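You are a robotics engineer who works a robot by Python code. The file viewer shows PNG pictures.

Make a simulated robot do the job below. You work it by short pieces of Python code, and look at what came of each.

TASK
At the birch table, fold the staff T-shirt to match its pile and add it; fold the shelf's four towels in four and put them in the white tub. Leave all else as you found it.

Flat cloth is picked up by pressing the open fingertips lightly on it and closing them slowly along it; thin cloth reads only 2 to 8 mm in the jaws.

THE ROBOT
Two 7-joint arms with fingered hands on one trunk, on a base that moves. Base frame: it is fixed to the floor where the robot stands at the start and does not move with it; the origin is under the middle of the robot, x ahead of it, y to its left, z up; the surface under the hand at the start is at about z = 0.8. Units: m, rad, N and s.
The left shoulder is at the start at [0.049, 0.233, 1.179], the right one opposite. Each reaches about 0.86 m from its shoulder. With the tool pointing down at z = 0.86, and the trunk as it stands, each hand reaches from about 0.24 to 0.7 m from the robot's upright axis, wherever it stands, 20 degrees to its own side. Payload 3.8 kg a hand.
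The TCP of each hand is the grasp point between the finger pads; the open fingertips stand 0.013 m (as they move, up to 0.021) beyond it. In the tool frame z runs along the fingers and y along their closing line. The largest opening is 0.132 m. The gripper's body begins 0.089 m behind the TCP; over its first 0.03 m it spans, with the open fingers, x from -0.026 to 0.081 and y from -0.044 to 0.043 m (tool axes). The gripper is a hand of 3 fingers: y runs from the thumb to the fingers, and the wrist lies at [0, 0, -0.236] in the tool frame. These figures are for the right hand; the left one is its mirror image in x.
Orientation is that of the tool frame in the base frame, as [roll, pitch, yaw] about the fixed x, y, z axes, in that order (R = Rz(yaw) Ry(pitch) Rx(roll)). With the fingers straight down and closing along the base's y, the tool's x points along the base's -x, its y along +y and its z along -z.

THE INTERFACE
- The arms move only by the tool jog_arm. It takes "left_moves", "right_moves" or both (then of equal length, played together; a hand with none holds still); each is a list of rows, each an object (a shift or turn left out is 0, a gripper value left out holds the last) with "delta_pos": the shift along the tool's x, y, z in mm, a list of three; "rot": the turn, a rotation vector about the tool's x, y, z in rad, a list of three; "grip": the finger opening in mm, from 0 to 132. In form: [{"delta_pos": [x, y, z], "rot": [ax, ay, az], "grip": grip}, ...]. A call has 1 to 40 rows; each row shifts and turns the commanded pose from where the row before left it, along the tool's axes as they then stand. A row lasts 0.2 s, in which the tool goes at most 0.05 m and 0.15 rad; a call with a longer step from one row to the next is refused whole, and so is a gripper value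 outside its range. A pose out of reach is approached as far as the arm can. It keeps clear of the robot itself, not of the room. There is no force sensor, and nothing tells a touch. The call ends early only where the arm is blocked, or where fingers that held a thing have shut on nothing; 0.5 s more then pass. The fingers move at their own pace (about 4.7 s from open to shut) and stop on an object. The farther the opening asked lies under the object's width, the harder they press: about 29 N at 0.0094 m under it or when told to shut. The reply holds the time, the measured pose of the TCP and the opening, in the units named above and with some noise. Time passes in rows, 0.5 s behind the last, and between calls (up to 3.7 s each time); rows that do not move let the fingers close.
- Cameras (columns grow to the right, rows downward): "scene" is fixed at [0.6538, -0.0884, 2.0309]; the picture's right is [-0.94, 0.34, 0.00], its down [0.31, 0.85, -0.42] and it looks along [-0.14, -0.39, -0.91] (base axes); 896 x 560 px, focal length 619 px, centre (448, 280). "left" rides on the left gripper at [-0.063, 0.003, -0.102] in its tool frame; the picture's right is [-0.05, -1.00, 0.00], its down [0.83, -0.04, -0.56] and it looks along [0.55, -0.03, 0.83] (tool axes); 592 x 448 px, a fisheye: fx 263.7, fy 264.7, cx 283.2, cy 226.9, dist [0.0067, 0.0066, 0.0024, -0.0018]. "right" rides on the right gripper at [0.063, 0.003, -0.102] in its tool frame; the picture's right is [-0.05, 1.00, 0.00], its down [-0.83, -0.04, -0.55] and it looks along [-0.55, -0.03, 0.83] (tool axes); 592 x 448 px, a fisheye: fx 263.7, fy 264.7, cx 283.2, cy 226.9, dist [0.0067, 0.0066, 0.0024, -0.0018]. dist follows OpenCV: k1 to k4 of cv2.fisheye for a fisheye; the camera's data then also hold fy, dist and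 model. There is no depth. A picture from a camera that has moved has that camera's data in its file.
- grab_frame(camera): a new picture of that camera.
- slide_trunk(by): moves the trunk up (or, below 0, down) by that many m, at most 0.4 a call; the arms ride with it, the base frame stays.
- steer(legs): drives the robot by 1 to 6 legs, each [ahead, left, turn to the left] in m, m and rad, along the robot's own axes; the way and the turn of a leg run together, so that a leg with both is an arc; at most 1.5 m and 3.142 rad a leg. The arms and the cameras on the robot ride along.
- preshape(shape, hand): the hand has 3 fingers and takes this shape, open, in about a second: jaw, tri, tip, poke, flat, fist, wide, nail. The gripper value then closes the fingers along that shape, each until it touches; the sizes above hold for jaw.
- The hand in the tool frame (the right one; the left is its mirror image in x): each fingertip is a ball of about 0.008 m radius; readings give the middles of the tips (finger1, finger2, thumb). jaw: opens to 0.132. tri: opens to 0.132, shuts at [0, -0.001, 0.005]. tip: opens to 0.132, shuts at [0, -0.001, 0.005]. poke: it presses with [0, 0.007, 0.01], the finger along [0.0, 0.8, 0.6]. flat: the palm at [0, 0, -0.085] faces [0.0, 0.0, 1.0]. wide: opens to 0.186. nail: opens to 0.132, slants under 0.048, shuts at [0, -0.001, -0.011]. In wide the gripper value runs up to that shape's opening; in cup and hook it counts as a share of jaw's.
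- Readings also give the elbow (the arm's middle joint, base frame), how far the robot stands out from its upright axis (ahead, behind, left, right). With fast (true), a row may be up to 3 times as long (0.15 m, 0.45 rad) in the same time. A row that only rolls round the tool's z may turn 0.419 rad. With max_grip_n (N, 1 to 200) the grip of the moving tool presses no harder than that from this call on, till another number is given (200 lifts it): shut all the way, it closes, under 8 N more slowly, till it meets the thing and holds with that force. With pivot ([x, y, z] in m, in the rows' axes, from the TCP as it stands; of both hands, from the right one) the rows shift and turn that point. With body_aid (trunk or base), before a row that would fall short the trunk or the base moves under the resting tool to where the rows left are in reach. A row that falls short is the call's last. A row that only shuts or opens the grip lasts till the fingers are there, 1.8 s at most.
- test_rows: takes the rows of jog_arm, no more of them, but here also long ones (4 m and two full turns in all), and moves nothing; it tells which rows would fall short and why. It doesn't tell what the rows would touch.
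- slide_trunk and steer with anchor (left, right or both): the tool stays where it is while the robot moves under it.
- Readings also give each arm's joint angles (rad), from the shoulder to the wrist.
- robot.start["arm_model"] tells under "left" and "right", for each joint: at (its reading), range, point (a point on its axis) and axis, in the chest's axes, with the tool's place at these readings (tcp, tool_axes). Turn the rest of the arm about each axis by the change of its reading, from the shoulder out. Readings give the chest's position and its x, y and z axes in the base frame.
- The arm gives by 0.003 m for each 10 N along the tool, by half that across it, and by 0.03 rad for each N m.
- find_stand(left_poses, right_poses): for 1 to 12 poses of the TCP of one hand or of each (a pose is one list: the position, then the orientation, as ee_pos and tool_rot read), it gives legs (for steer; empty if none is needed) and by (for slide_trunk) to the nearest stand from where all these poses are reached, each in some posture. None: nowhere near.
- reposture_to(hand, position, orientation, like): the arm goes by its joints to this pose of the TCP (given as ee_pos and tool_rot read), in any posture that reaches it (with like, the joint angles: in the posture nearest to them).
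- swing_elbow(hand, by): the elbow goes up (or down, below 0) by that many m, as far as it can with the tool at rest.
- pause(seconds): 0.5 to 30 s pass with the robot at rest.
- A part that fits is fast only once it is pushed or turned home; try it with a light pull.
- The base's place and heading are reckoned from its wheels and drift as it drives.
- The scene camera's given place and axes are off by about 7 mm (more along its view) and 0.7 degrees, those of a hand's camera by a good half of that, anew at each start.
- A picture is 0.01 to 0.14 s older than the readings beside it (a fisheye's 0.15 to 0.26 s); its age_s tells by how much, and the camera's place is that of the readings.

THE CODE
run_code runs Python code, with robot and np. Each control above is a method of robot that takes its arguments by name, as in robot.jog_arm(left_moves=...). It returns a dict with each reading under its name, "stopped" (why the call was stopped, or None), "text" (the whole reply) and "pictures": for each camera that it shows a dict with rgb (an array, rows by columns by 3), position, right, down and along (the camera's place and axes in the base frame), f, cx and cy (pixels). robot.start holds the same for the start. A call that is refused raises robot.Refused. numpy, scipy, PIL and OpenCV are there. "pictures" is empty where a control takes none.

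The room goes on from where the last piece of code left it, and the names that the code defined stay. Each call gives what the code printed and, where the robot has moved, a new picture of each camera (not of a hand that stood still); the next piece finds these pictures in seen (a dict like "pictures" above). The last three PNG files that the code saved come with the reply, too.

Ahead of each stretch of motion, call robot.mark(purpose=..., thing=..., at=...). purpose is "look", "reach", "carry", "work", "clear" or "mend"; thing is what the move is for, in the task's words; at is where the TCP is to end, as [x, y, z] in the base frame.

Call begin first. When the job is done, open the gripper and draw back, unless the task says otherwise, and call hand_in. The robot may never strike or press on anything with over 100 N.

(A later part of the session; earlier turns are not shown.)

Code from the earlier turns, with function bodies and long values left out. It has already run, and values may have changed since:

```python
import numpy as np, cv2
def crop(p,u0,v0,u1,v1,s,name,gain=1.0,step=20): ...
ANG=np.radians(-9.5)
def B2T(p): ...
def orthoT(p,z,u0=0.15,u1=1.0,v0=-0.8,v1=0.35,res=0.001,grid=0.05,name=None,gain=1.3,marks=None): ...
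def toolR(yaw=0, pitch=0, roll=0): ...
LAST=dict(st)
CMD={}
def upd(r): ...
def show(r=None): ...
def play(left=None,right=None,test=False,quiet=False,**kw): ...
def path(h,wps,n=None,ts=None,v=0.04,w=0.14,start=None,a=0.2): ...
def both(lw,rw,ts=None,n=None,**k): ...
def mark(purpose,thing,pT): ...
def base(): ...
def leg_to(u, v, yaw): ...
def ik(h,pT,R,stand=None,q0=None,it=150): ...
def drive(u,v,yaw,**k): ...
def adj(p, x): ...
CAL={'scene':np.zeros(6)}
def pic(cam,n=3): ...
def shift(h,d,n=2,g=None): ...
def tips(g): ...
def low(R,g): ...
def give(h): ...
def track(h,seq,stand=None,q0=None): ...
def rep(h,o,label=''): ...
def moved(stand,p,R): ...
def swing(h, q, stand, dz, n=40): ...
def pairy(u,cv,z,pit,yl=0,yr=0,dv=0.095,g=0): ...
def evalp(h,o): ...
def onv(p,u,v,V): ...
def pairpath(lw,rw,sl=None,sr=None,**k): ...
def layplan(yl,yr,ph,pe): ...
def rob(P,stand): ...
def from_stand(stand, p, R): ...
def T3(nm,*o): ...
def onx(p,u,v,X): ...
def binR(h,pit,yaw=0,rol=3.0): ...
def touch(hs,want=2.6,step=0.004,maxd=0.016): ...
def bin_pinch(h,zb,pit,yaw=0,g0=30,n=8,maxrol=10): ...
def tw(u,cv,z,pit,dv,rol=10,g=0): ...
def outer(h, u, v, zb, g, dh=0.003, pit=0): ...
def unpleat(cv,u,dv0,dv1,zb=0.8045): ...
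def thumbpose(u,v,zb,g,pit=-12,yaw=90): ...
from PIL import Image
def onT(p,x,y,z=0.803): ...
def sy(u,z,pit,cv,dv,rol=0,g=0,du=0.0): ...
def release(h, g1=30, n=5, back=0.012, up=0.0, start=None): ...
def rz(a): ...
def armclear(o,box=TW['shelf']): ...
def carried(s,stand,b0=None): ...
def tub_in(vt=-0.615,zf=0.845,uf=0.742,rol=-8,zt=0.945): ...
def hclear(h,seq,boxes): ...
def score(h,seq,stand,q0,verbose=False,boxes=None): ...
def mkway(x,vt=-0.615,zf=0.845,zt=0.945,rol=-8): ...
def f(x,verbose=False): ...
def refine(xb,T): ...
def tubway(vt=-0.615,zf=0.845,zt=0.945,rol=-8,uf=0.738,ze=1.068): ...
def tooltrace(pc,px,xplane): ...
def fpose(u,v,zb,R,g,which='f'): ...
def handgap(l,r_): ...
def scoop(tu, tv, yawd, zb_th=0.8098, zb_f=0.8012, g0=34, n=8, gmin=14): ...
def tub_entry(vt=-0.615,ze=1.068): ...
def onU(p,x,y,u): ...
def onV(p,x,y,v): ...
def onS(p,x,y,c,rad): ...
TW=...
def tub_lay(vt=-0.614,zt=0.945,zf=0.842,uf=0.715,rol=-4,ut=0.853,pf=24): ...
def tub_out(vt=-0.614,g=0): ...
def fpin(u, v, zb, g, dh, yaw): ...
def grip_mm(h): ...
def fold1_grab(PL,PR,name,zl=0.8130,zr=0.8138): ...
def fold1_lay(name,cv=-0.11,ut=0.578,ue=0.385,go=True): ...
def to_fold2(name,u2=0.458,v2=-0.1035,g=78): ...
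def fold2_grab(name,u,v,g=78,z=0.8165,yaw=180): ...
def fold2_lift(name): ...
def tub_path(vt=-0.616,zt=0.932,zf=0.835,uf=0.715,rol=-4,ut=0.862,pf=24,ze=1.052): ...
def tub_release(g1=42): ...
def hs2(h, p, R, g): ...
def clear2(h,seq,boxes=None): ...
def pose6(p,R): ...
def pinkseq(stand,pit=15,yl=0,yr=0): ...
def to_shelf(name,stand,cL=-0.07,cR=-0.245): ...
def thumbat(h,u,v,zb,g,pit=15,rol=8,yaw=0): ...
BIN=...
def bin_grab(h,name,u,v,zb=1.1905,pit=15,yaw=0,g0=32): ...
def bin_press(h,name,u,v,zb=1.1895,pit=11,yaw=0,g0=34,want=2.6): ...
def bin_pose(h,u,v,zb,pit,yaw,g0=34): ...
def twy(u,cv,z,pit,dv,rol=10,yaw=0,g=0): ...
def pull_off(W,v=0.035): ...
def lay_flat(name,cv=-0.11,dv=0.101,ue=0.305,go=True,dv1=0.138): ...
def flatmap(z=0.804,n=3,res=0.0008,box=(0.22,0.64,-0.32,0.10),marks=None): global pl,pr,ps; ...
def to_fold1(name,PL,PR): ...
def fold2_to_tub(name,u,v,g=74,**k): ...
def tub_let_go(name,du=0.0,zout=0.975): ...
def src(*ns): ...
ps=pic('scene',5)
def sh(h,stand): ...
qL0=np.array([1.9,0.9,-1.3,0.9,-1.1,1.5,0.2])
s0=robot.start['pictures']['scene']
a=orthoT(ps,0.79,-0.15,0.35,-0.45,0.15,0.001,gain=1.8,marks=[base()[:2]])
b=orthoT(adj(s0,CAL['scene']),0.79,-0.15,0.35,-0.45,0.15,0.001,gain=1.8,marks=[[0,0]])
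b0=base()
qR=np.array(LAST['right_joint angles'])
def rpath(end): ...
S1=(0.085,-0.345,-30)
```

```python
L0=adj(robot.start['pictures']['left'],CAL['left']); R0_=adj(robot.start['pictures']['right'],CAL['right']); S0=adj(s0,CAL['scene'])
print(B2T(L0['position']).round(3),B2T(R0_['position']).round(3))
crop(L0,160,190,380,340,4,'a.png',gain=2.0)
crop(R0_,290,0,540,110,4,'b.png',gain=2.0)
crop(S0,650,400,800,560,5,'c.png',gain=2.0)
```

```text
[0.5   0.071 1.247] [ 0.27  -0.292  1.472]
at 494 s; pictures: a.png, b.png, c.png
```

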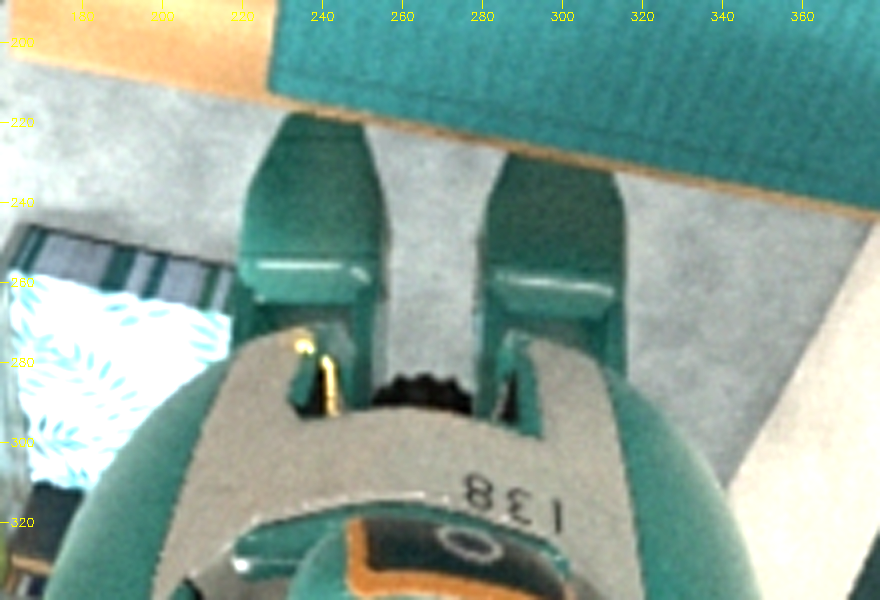

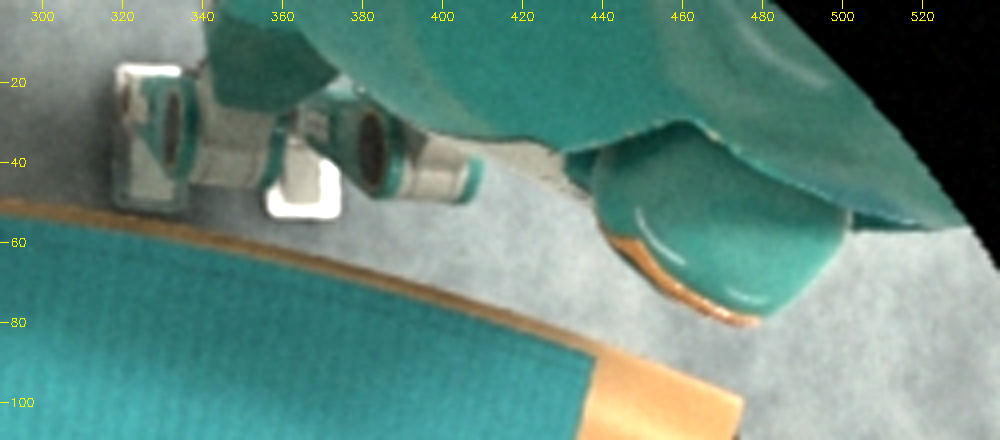

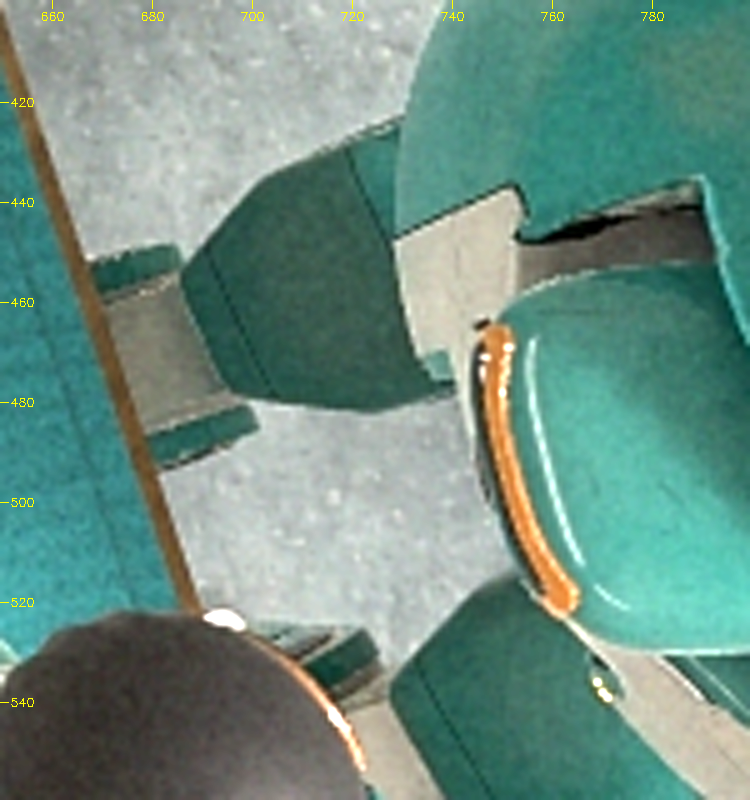

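```python
import itertools
S1=(0.088,-0.315,-36)
LP=[bin_pose('left',0.70,-0.53,1.1895,11,-12),thumbat('left',0.70,-0.545,1.1912,14,rol=14,yaw=-12),thumbat('left',0.70,-0.55,1.22,14,rol=14,yaw=-12),(np.array([0.66,-0.50,1.285]),rz(-12)@toolR(0,20),30)]
res=[]
E=(np.array([0.56,-0.60,1.285]),rz(-10)@toolR(180,20),30); qm=track('right',rpath(carried(E,b0,S1)),None,qR)[-1][0]
for u,v,z,pit,yw,ro in itertools.product((0.52,0.545,0.57),(-0.63,-0.60),(1.26,1.30),(8,16,24),(-25,-10),(0,-10)):
    E=(np.array([u,v,z]),rz(yw)@toolR(180,pit,ro),30)
    q,e,pts=ik('right',E[0],E[1],S1,qm,it=60)
    g=handgap(LP,[E]*len(LP))
    res.append((min((pts[3][1]+0.675)/0.04,g/0.035,(2.0-q[5])/0.2,(q[3]-0.3)/0.3)-e*100,u,v,z,pit,yw,ro,round(pts[3][1],3),g,q.round(2)))
res.sort(key=lambda x:-x[0])
for r in res[:10]: print(r)
```

```text
(np.float64(0.7412858896863411), 0.545, -0.63, 1.3, 16, -25, 0, np.float64(-0.631), 0.026, array([ 2.46,  0.45, -1.35,  0.63, -1.31,  1.83, -0.98]))
(np.float64(0.6897556999090833), 0.52, -0.6, 1.26, 16, -25, -10, np.float64(-0.647), 0.027, array([ 2.45,  0.5 , -1.39,  1.  , -1.33,  1.83, -0.76]))
(np.float64(0.6461537536098325), 0.52, -0.6, 1.3, 24, -25, -10, np.float64(-0.649), 0.024, array([ 2.52,  0.55, -1.38,  1.06, -1.38,  1.78, -0.75]))
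(np.float64(0.6268462252912443), 0.57, -0.63, 1.26, 16, -25, 0, np.float64(-0.633), 0.022, array([ 2.4 ,  0.41, -1.36,  0.64, -1.33,  1.76, -0.97]))
(np.float64(0.6023442935881843), 0.545, -0.63, 1.26, 16, -25, -10, np.float64(-0.634), 0.022, array([ 2.44,  0.44, -1.42,  0.79, -1.37,  1.82, -0.92]))
(np.float64(0.561324388821827), 0.52, -0.6, 1.26, 8, -25, 0, np.float64(-0.652), 0.034, array([ 2.4 ,  0.49, -1.32,  0.83, -1.22,  1.88, -0.82]))
(np.float64(0.552894565777558), 0.57, -0.63, 1.26, 16, -10, 0, np.float64(-0.647), 0.02, array([ 2.37,  0.45, -1.32,  0.67, -1.31,  1.74, -1.22]))
(np.float64(0.5172123745220156), 0.52, -0.6, 1.3, 16, -25, 0, np.float64(-0.654), 0.026, array([ 2.47,  0.54, -1.31,  0.9 , -1.27,  1.82, -0.8 ]))
(np.float64(0.5165253582910868), 0.545, -0.63, 1.26, 8, -10, 0, np.float64(-0.625), 0.028, array([ 2.4 ,  0.38, -1.34,  0.51, -1.27,  1.9 , -1.3 ]))
(np.float64(0.49552965773617147), 0.52, -0.63, 1.3, 16, -25, -10, np.float64(-0.633), 0.025, array([ 2.5 ,  0.48, -1.4 ,  0.79, -1.35,  1.9 , -0.94]))
at 494 s; pictures: none, as the robot has not moved
```

```python
ER=(np.array([0.535,-0.625,1.28]),rz(-25)@toolR(180,15),30)
EL=(np.array([0.625,-0.495,1.287]),rz(-12)@toolR(0,20),22)
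eR=carried(ER,b0,S1); eL=carried(EL,b0,S1); print(eR[0].round(3),eL[0].round(3))
rw=[([0.69,-0.55,1.0],rz(5)@toolR(90,44),50),([0.60,-0.40,1.06],rz(10)@toolR(100,30),30),([0.56,-0.25,1.17],toolR(145,22),30),([0.59,-0.16,1.262],toolR(178,17),30),eR]
lw=[([0.52,0.055,1.10],toolR(60,14),30),([0.575,0.04,1.25],toolR(28,19),26),eL]
l,r_=both(lw,rw); print(len(l),'gap',handgap(l,r_)); clear2('left',l,{'shelf':TW['shelf']}); clear2('right',r_)
ol=track('left',l); orr=track('right',r_); rep('left',ol); rep('right',orr)
print('at S1 elbow',ik('right',ER[0],ER[1],S1,orr[-1][0])[2][3].round(3),orr[-1][0].round(2),ol[-1][0].round(2))
t=play(left=l,right=r_,test=True)
print(leg_to(*S1)); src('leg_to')
```

```text
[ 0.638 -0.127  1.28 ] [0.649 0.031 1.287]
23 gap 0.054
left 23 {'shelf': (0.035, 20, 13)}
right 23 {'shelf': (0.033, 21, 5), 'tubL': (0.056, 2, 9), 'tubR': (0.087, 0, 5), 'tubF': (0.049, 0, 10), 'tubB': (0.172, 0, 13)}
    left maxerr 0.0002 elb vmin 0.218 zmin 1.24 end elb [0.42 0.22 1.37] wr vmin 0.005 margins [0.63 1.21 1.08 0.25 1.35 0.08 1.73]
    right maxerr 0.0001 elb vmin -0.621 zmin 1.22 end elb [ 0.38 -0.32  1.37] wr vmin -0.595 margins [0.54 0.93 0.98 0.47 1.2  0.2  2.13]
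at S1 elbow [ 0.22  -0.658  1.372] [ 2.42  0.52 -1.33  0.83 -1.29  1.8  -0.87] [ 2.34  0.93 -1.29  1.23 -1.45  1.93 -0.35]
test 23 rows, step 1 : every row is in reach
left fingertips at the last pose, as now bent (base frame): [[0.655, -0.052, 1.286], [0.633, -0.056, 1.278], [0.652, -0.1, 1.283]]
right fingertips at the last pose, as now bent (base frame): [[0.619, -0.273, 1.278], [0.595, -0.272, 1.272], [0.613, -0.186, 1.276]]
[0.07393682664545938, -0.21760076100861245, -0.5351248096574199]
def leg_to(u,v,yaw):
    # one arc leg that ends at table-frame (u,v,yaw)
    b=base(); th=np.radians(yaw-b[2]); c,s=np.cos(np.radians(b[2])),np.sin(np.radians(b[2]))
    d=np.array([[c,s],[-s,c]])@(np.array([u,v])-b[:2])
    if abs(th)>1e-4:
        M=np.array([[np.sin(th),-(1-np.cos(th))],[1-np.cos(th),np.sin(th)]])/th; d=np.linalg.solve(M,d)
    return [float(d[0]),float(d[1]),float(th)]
at 494 s; pictures: scene
```

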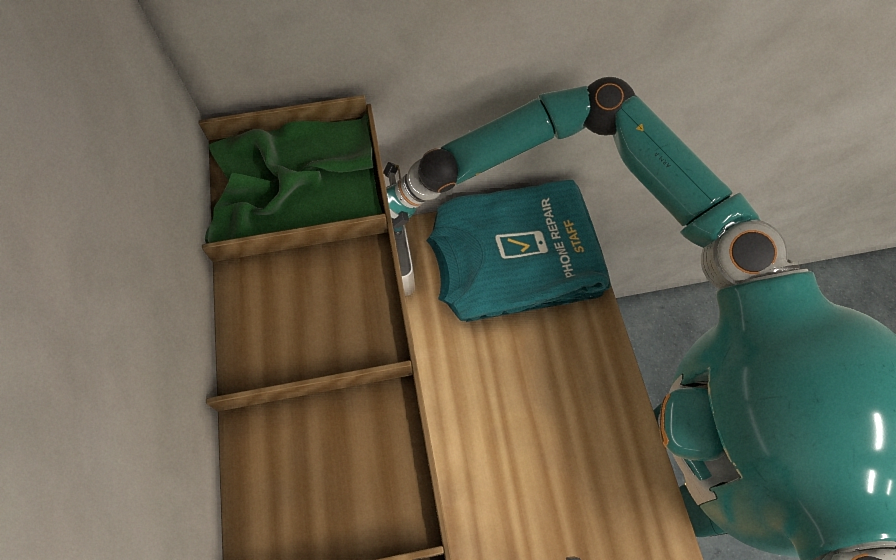

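```python
T3('thigh top',(L0,298,260),(S0,725,447))
mark('reach','green towel',[0.625,-0.495,1.287])
r=play(left=l,right=r_)
S1=(0.086,-0.315,-36)
eb=B2T(LAST['right_elbow']); print('elbow at S1',carried((eb,np.eye(3),0),S1)[0].round(3))
```

```text
thigh top [ 0.0295 -0.0904  0.6724] [0.0055 0.0055]
t 499.1 stopped None base [ 0.096 -0.088] -5.3
left p [0.6509 0.0306 1.2868] dp(mm) [ 1.6 -0.3 -0.2] dR [0.1 0.2 0.3] g 20.1 elb [0.402 0.216 1.389] q [2.454, 0.939, -1.513, 1.22, -1.312, 1.824, -0.37]
right p [ 0.6381 -0.1263  1.2793] dp(mm) [-0.   0.4 -0.7] dR [-0.1  0.2 -0. ] g 29.3 elb [ 0.384 -0.315  1.371] q [2.416, 0.52, -1.325, 0.824, -1.297, 1.812, -0.873]
elbow at S1 [ 0.219 -0.657  1.371]
at 499 s; pictures: scene, right, left
```

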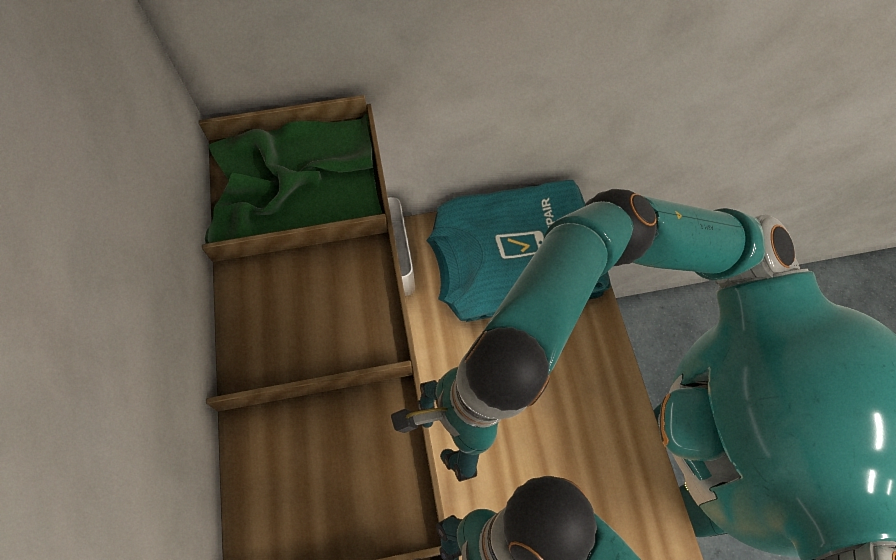

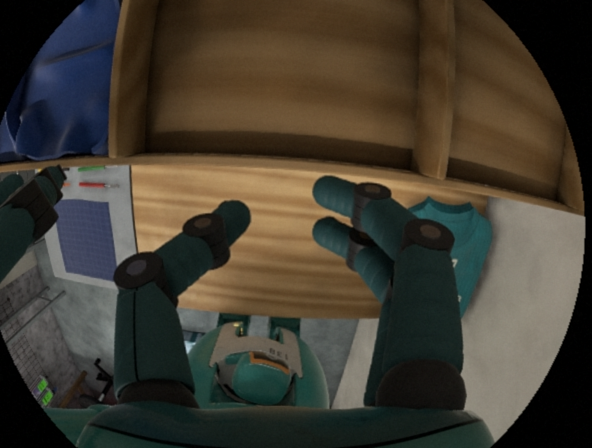

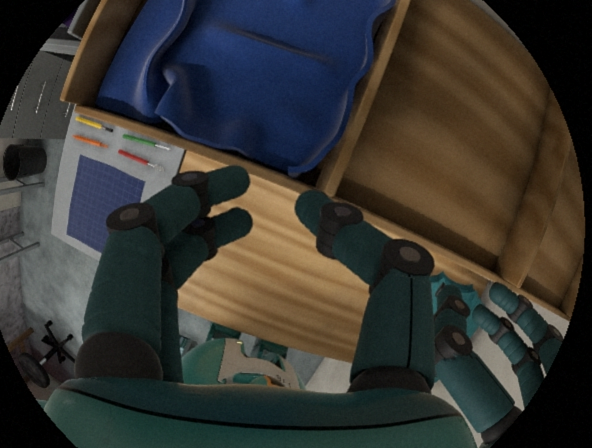

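```python
BLl=pic('left',5); BLr=pic('right',5)
mark('reach','green towel',[0.625,-0.495,1.287])
r=robot.swing_elbow(hand='right',by=0.04); upd(r)
eb=B2T(LAST['right_elbow']); e1=carried((eb,np.eye(3),0),S1)[0]; print('elbow at S1',e1.round(3),r['stopped'])
if e1[1]>-0.648:
    r=drive(*S1); print(r['text'][:300])
    pl=pic('left',5); pr=pic('right',5); ps=pic('scene',3)
    Image.fromarray(np.hstack([orthoT(p,1.197,0.62,0.86,-0.74,-0.42,0.0005,gain=2.2) for p in(pl,pr)])).save('o.png')
```

```text
elbow at S1 [ 0.198 -0.631  1.409] None
t 503.4 stopped None base [ 0.087 -0.318] -36.7
left p [ 0.6212 -0.5097  1.2867] dp(mm) [0. 0. 0.] dR [0. 0. 0.] g 22.5 elb [ 0.505 -0.22   1.391] q [2.47, 0.942, -1.538, 1.225, -1.297, 1.81, -0.379]
right p [ 0.529  -0.6372  1.2794] dp(mm) [0. 0. 0.] dR [0. 0. 0.] g 29.3 elb [ 0.193 -0.639  1.409] q [2.608, 0.522, -1.833, 0.833, -0.86, 1.618, -0.97]
time_s: 503.4
left_ee_pos: [0.5286, -0.6052, 1.2867]
left_tool_rot: [3.138, 0.347, 2.749]
left_grip_width: 0.0225
left_shape: jaw
left_fingertips: [[-0.0113, 0.0192, 0.0059], [0.0118, 0.0176, 0.0051], [0.0001, -0.0202, 0.0036]]
left_joint angles: [2.47, 0.942, -1.538, 1.225, -1.297, 1.81, -0.379]
le
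at 503 s; pictures: scene, right, left, o.png
```

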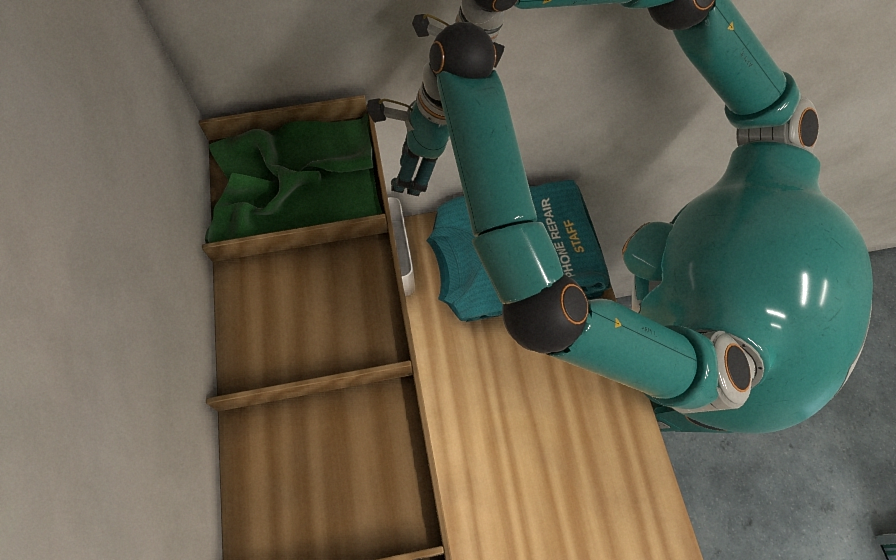

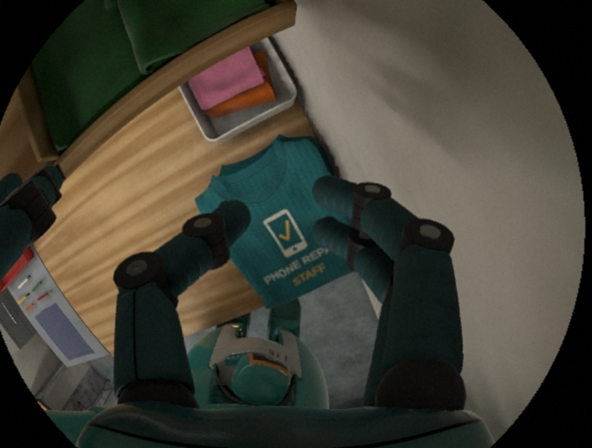

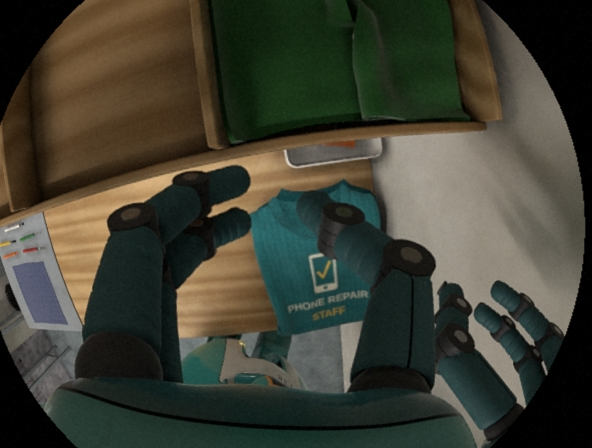

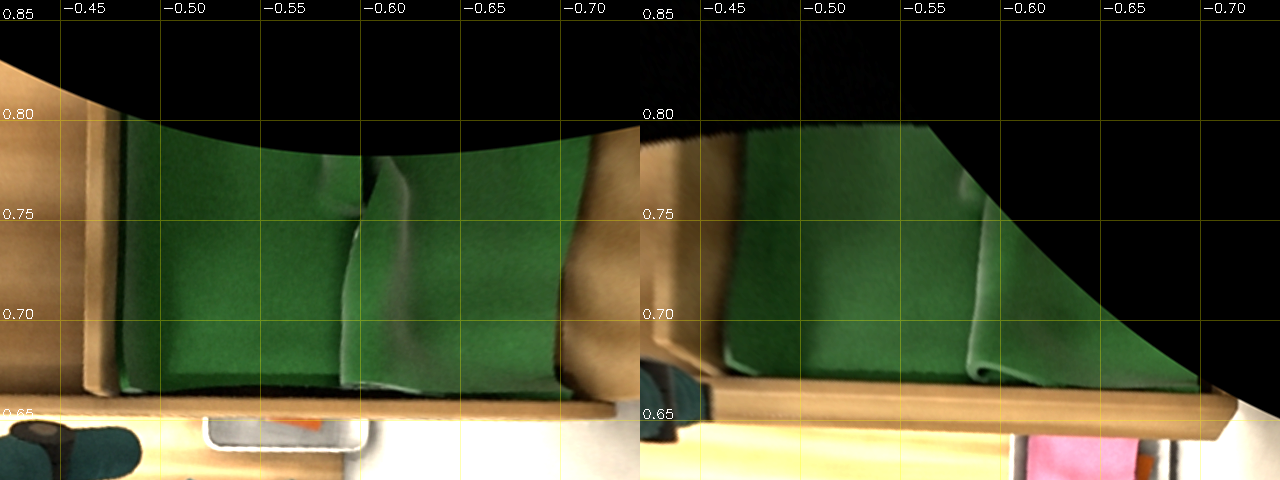

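```python
Image.fromarray(np.vstack([np.hstack([orthoT(p,z,0.63,0.78,-0.74,-0.44,0.0004,grid=0.02,gain=2.4) for p in(pl,pr)]) for z in(1.237,1.219)])).save('o.png')
crop(pl,190,0,390,170,5,'a.png',gain=2.6)
print(B2T(pl['position']).round(3),B2T(pr['position']).round(3))
```

```text
[ 0.642 -0.516  1.41 ] [ 0.56  -0.658  1.4  ]
at 503 s; pictures: o.png, a.png
```

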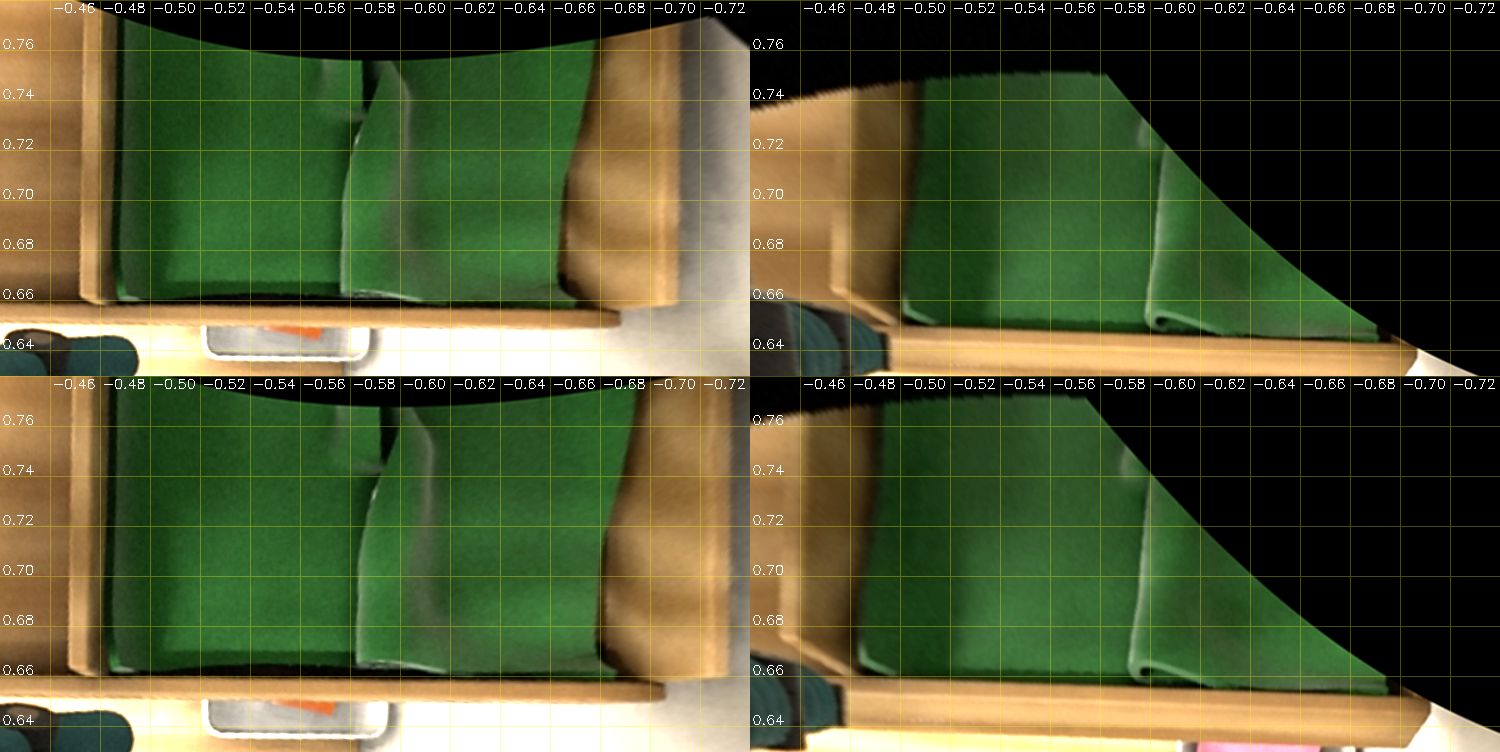

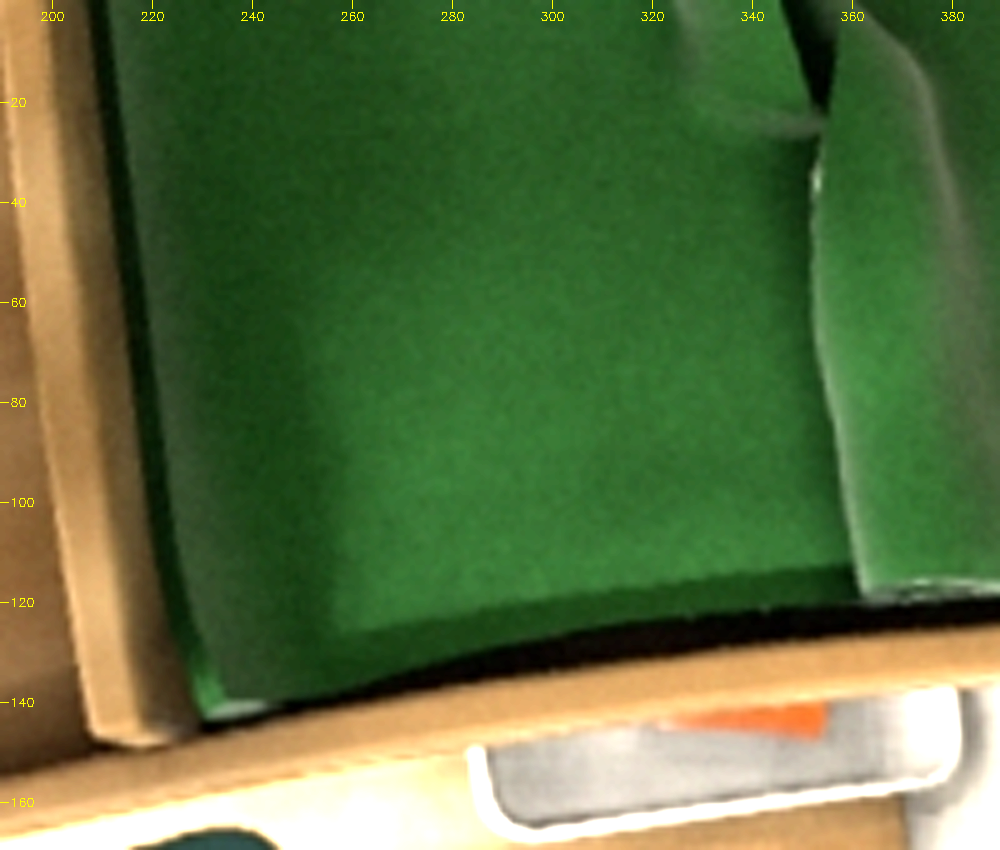

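```python
BIN0={k:(a.copy(),b.copy()) for k,(a,b) in BIN.items()}
def binshift(dv,du=0):
    for k,(a,b) in BIN0.items(): BIN[k]=(a+[du,dv,0],b+[du,dv,0])
binshift(-0.0075)
q=thumbat('left',0.70,-0.541,1.1925,14,rol=14,yaw=-12)
a=path('left',[(q[0]+[-0.022,0.006,0.062],binR('left',17,-12,9),16),(q[0]+[0,0,0.014],q[1],14),q],v=0.03)
clear2('left',a,BIN); print('gap',handgap(a,[CMD['right']]*len(a))); rep('left',track('left',a))
q2=thumbat('left',0.70,-0.573,1.1912,14,rol=14,yaw=-12); print('gap2',handgap([q2],[CMD['right']]),ik('left',q2[0],q2[1],None,track('left',a)[-1][0])[:2])
t=play(left=a+[q2],test=True)
```

```text
left 6 {'lip': (0.017, 5, 15), 'd0': (0.449, 0, 7), 'd1': (0.224, 0, 7), 'd2': (0.006, 4, 6), 'd3': (0.115, 5, 15)}
gap 0.048
    left maxerr 0.0001 elb vmin -0.321 zmin 1.34 end elb [ 0.5  -0.31  1.34] wr vmin -0.568 margins [0.51 1.03 0.89 0.62 1.45 0.11 2.24]
gap2 0.027 (array([ 2.28465472,  0.42003854, -1.69021839,  0.30253107, -1.44300167,
        1.87745716, -0.90785028]), np.float64(0.00018647117595526992))
test 7 rows, step 1 : every row is in reach
left fingertips at the last pose, as now bent (base frame): [[0.619, -0.654, 1.209], [0.598, -0.645, 1.203], [0.594, -0.684, 1.198]]
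at 503 s; pictures: scene
```

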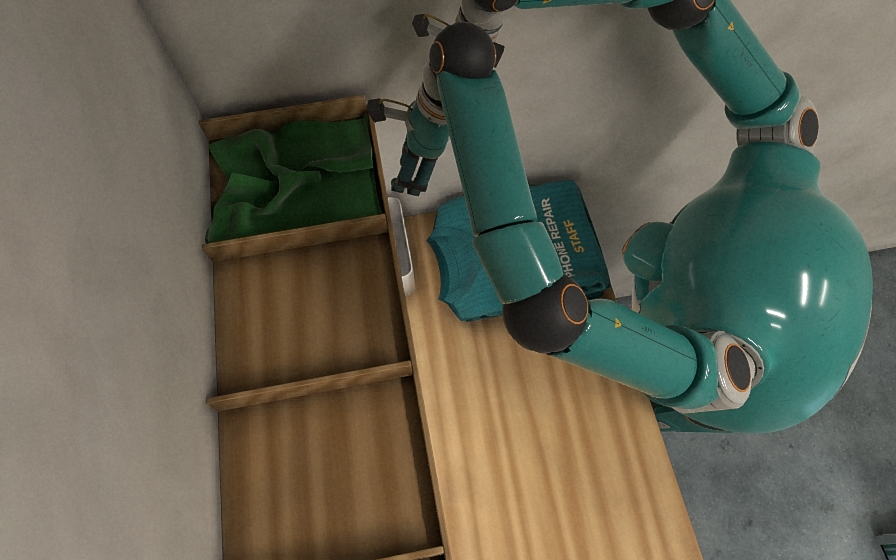

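```python
mark('reach','green towel',a[-1][0])
r=play(left=a); print('give',give('left'))
touch(['left'],want=1.7,step=0.002,maxd=0.005); show()
p,R,g=CMD['left']; print('thumb underside cmd',(p+R@tips(14)[2])[2]-0.008)
```

```text
t 505.1 stopped None base [ 0.087 -0.318] -36.7
left p [ 0.7014 -0.5258  1.2098] dp(mm) [-0.5  1.3  1.8] dR [-0.2 -0.1  0.2] g 14.6 elb [ 0.503 -0.311  1.341] q [2.304, 0.667, -1.655, 0.735, -1.422, 1.864, -0.71]
right p [ 0.5283 -0.6364  1.2799] dp(mm) [-0.7  0.8  0.5] dR [0. 0. 0.] g 29.3 elb [ 0.193 -0.64   1.409] q [2.608, 0.522, -1.833, 0.833, -0.86, 1.618, -0.97]
give 1.849660192733582
t 505.1 stopped None base [ 0.087 -0.318] -36.7
left p [ 0.7014 -0.5258  1.2098] dp(mm) [-0.5  1.3  1.8] dR [-0.2 -0.1  0.2] g 14.6 elb [ 0.503 -0.311  1.341] q [2.304, 0.667, -1.655, 0.735, -1.422, 1.864, -0.71]
right p [ 0.5283 -0.6364  1.2799] dp(mm) [-0.7  0.8  0.5] dR [0. 0. 0.] g 29.3 elb [ 0.193 -0.64   1.409] q [2.608, 0.522, -1.833, 0.833, -0.86, 1.618, -0.97]
thumb underside cmd 1.1925
at 505 s; pictures: scene, left
```

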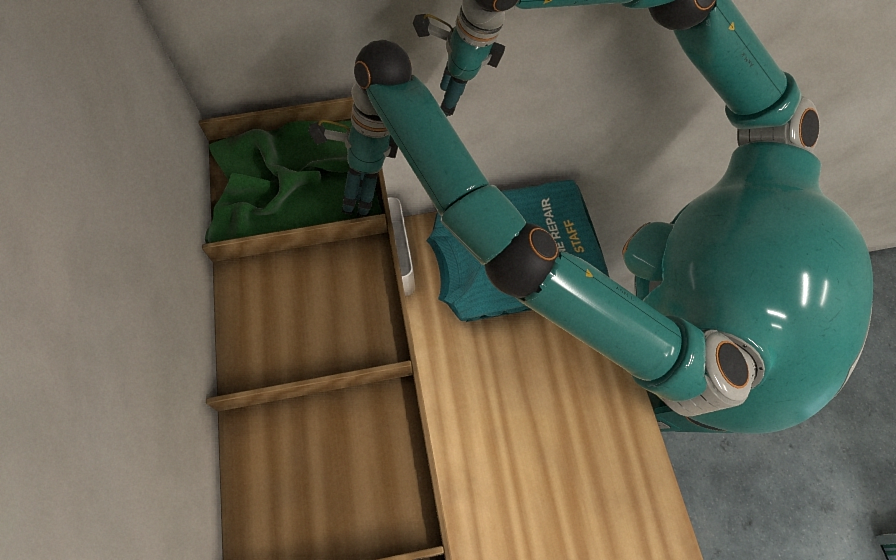

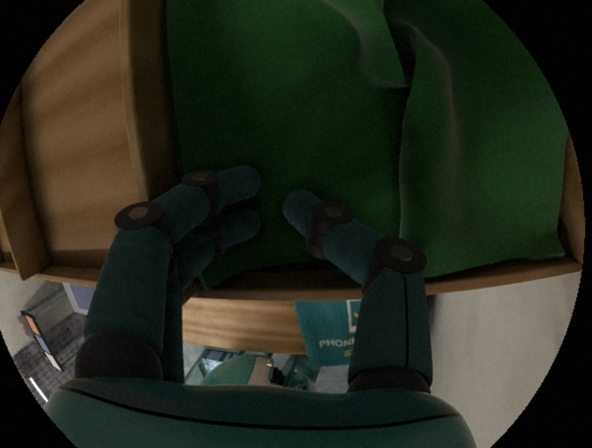

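```python
n=6
a=[thumbat('left',0.70,-0.541-0.031*(i+1)/n,1.1922,14+(30-14)*(i+1)/n,pit=15-3*(i+1)/n,rol=14-5*(i+1)/n,yaw=-12) for i in range(n)]
clear2('left',a,BIN); rep('left',track('left',a)); print(handgap(a,[CMD['right']]*n))
mark('work','green towel',a[-1][0]); r=play(left=a)
pl=pic('left',4); pr=pic('right',4)
Image.fromarray(np.hstack([orthoT(p,1.196,0.64,0.78,-0.70,-0.46,0.0004,grid=0.02,gain=2.4) for p in(pl,pr)])).save('o.png')
```

```text
left 6 {'lip': (0.018, 0, 15), 'd0': (0.468, 0, 7), 'd1': (0.233, 0, 7), 'd2': (0.009, 0, 6), 'd3': (0.091, 5, 15)}
    left maxerr 0.0003 elb vmin -0.352 zmin 1.32 end elb [ 0.48 -0.35  1.32] wr vmin -0.575 margins [0.67 0.92 0.91 0.37 1.44 0.14 2.15]
0.05
t 506.8 stopped None base [ 0.087 -0.318] -36.7
left p [ 0.703  -0.5486  1.2107] dp(mm) [-0.9  1.3  3. ] dR [-0.5 -0.   0. ] g 30.5 elb [ 0.487 -0.346  1.328] q [2.283, 0.541, -1.625, 0.438, -1.395, 1.868, -0.834]
right p [ 0.5285 -0.6363  1.2794] dp(mm) [-0.6  0.9  0. ] dR [-0.1  0.  -0. ] g 29.3 elb [ 0.193 -0.64   1.409] q [2.608, 0.522, -1.833, 0.833, -0.86, 1.618, -0.97]
at 507 s; pictures: scene, left, o.png
```

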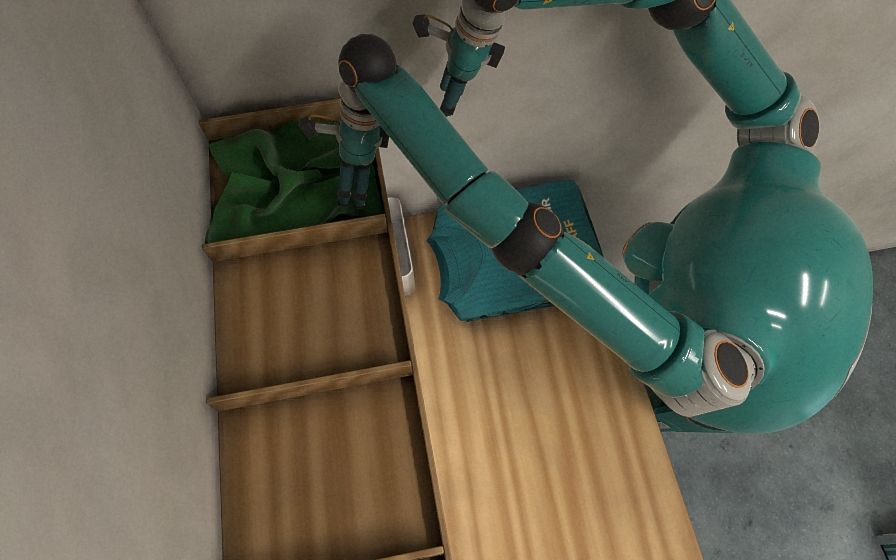

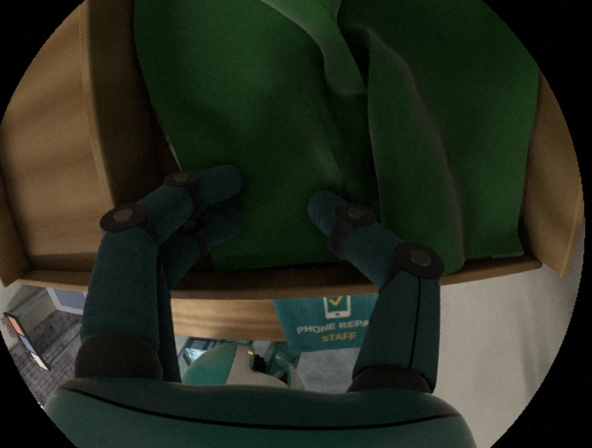

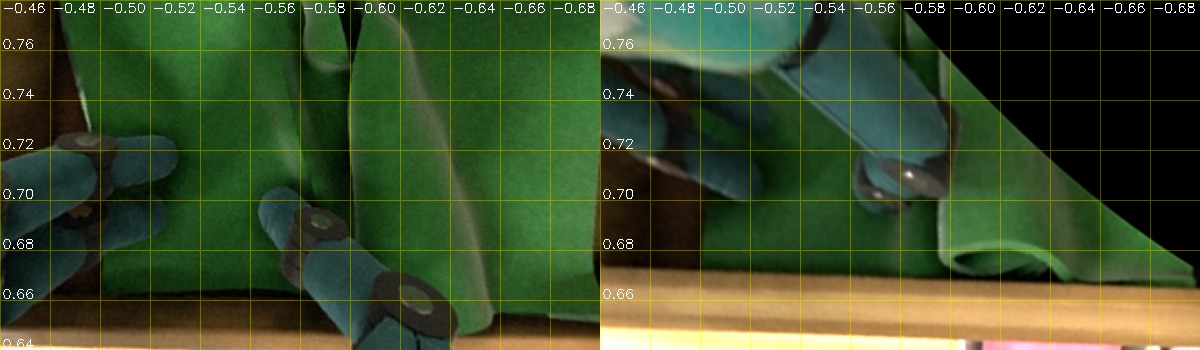

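```python
a=[thumbat('left',0.70,-0.572,1.1918,32,pit=11.5,rol=6,yaw=-12),thumbat('left',0.70,-0.572,1.1913,34,pit=11,rol=3.3,yaw=-12)]
mark('work','green towel',a[-1][0]); play(left=a,quiet=True); print('give',give('left'))
r=play(left=bin_pinch('left',1.1912,11,-12,g0=34,n=9,maxrol=8)[1:-1])
pl=pic('left',3); pr=pic('right',3); crop(pl,160,120,400,320,4,'a.png',gain=2.6); crop(pr,0,0,240,200,4,'b.png',gain=2.4)
```

```text
give 2.523632255679642
t 510.3 stopped None base [ 0.087 -0.318] -36.7
left p [ 0.6993 -0.5582  1.2067] dp(mm) [-2.   3.7  2.1] dR [-0.1  0.   0. ] g 3.1 elb [ 0.466 -0.376  1.315] q [2.272, 0.426, -1.628, 0.218, -1.401, 1.887, -0.934]
right p [ 0.5284 -0.6363  1.2797] dp(mm) [-0.7  0.9  0.3] dR [-0.1  0.   0.1] g 29.3 elb [ 0.193 -0.639  1.409] q [2.608, 0.522, -1.833, 0.833, -0.86, 1.618, -0.97]
at 510 s; pictures: scene, left, a.png, b.png
```

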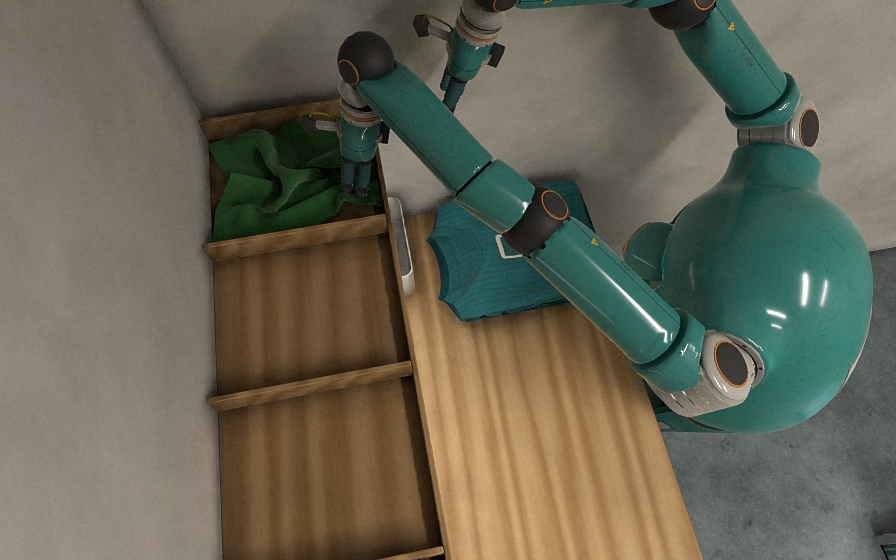

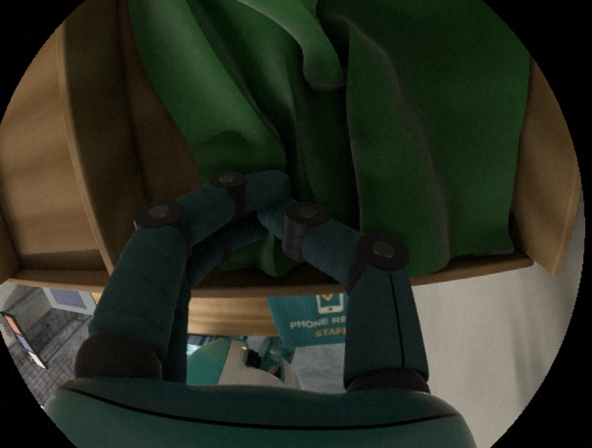

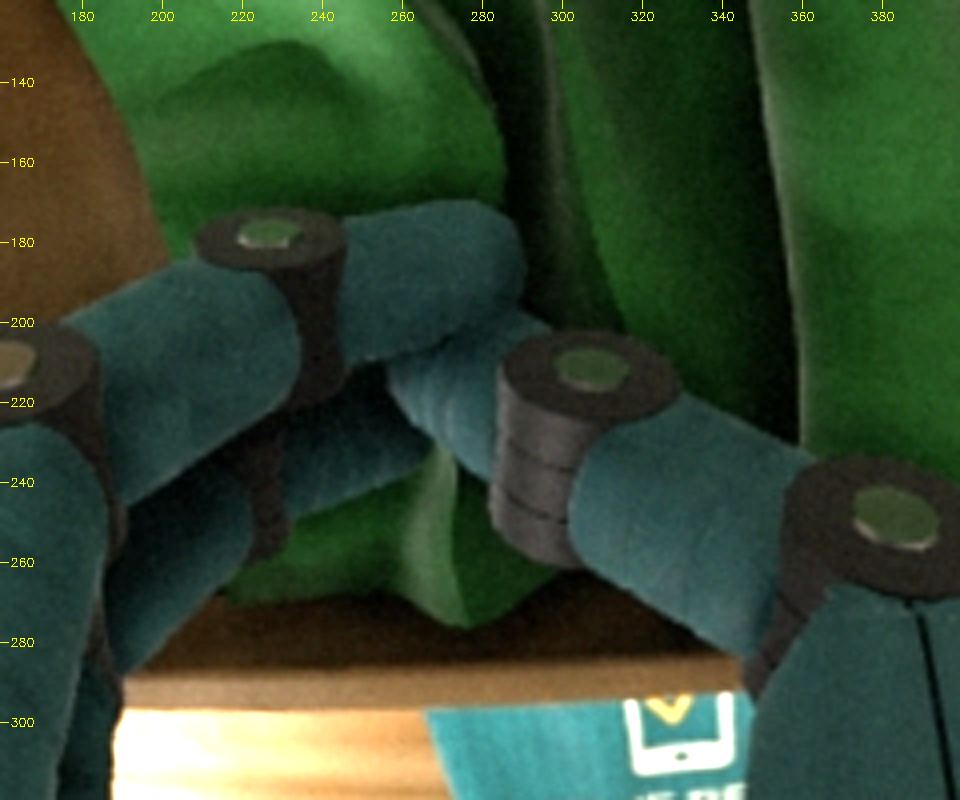

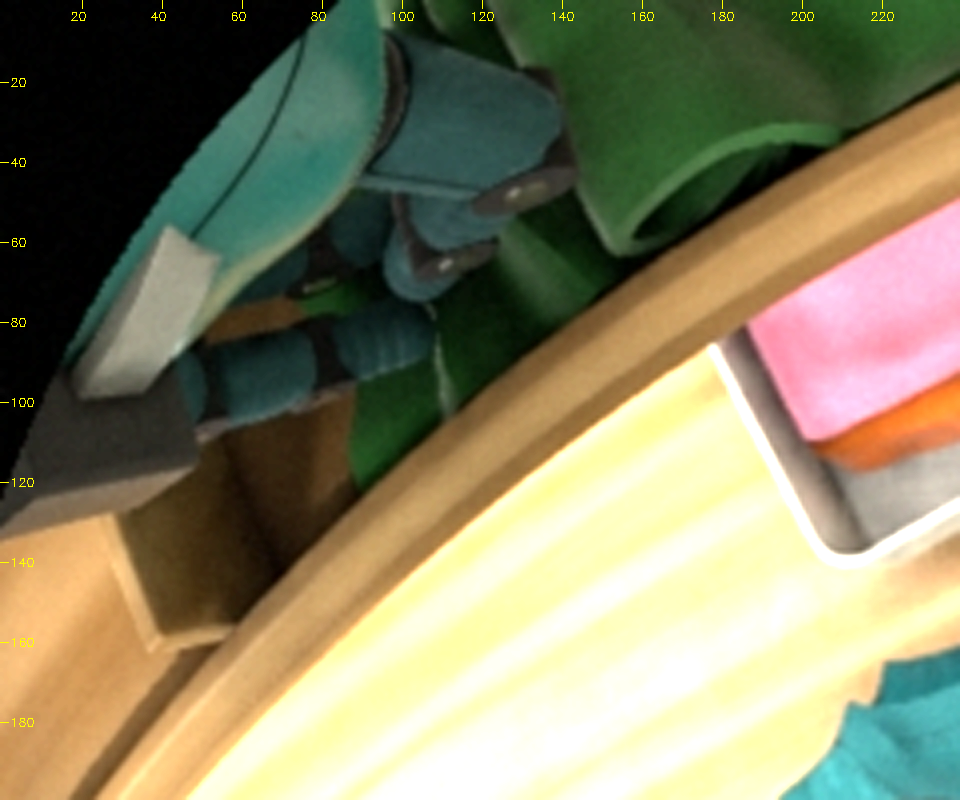

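```python
print(LAST['left_fingertips'])
mark('work','green towel',CMD['left'][0]+[0,0.008,0.016])
r=play(left=shift('left',[-0.002,0.008,0.016],3)); print(LAST['left_fingertips'])
pl=pic('left',3); pr=pic('right',3); crop(pl,160,120,400,320,4,'a.png',gain=2.6); crop(pr,0,0,240,200,4,'b.png',gain=2.4)
```

```text
[[-0.012, -0.0001, 0.0011], [0.0122, 0.0087, 0.0038], [0.0, -0.0014, 0.0001]]
t 511.5 stopped None base [ 0.087 -0.318] -36.7
left p [ 0.6975 -0.552   1.2209] dp(mm) [-1.9  2.   0.3] dR [-0.2  0.2 -0. ] g 2.2 elb [ 0.466 -0.373  1.322] q [2.304, 0.438, -1.655, 0.215, -1.377, 1.909, -0.948]
right p [ 0.5288 -0.6369  1.2799] dp(mm) [-0.3  0.4  0.5] dR [0. 0. 0.] g 29.3 elb [ 0.193 -0.64   1.408] q [2.615, 0.524, -1.833, 0.833, -0.86, 1.621, -0.97]
[[-0.012, -0.0001, 0.0011], [0.0119, 0.0071, 0.0042], [-0.0006, -0.0011, -0.0006]]
at 511 s; pictures: scene, left, a.png, b.png
```

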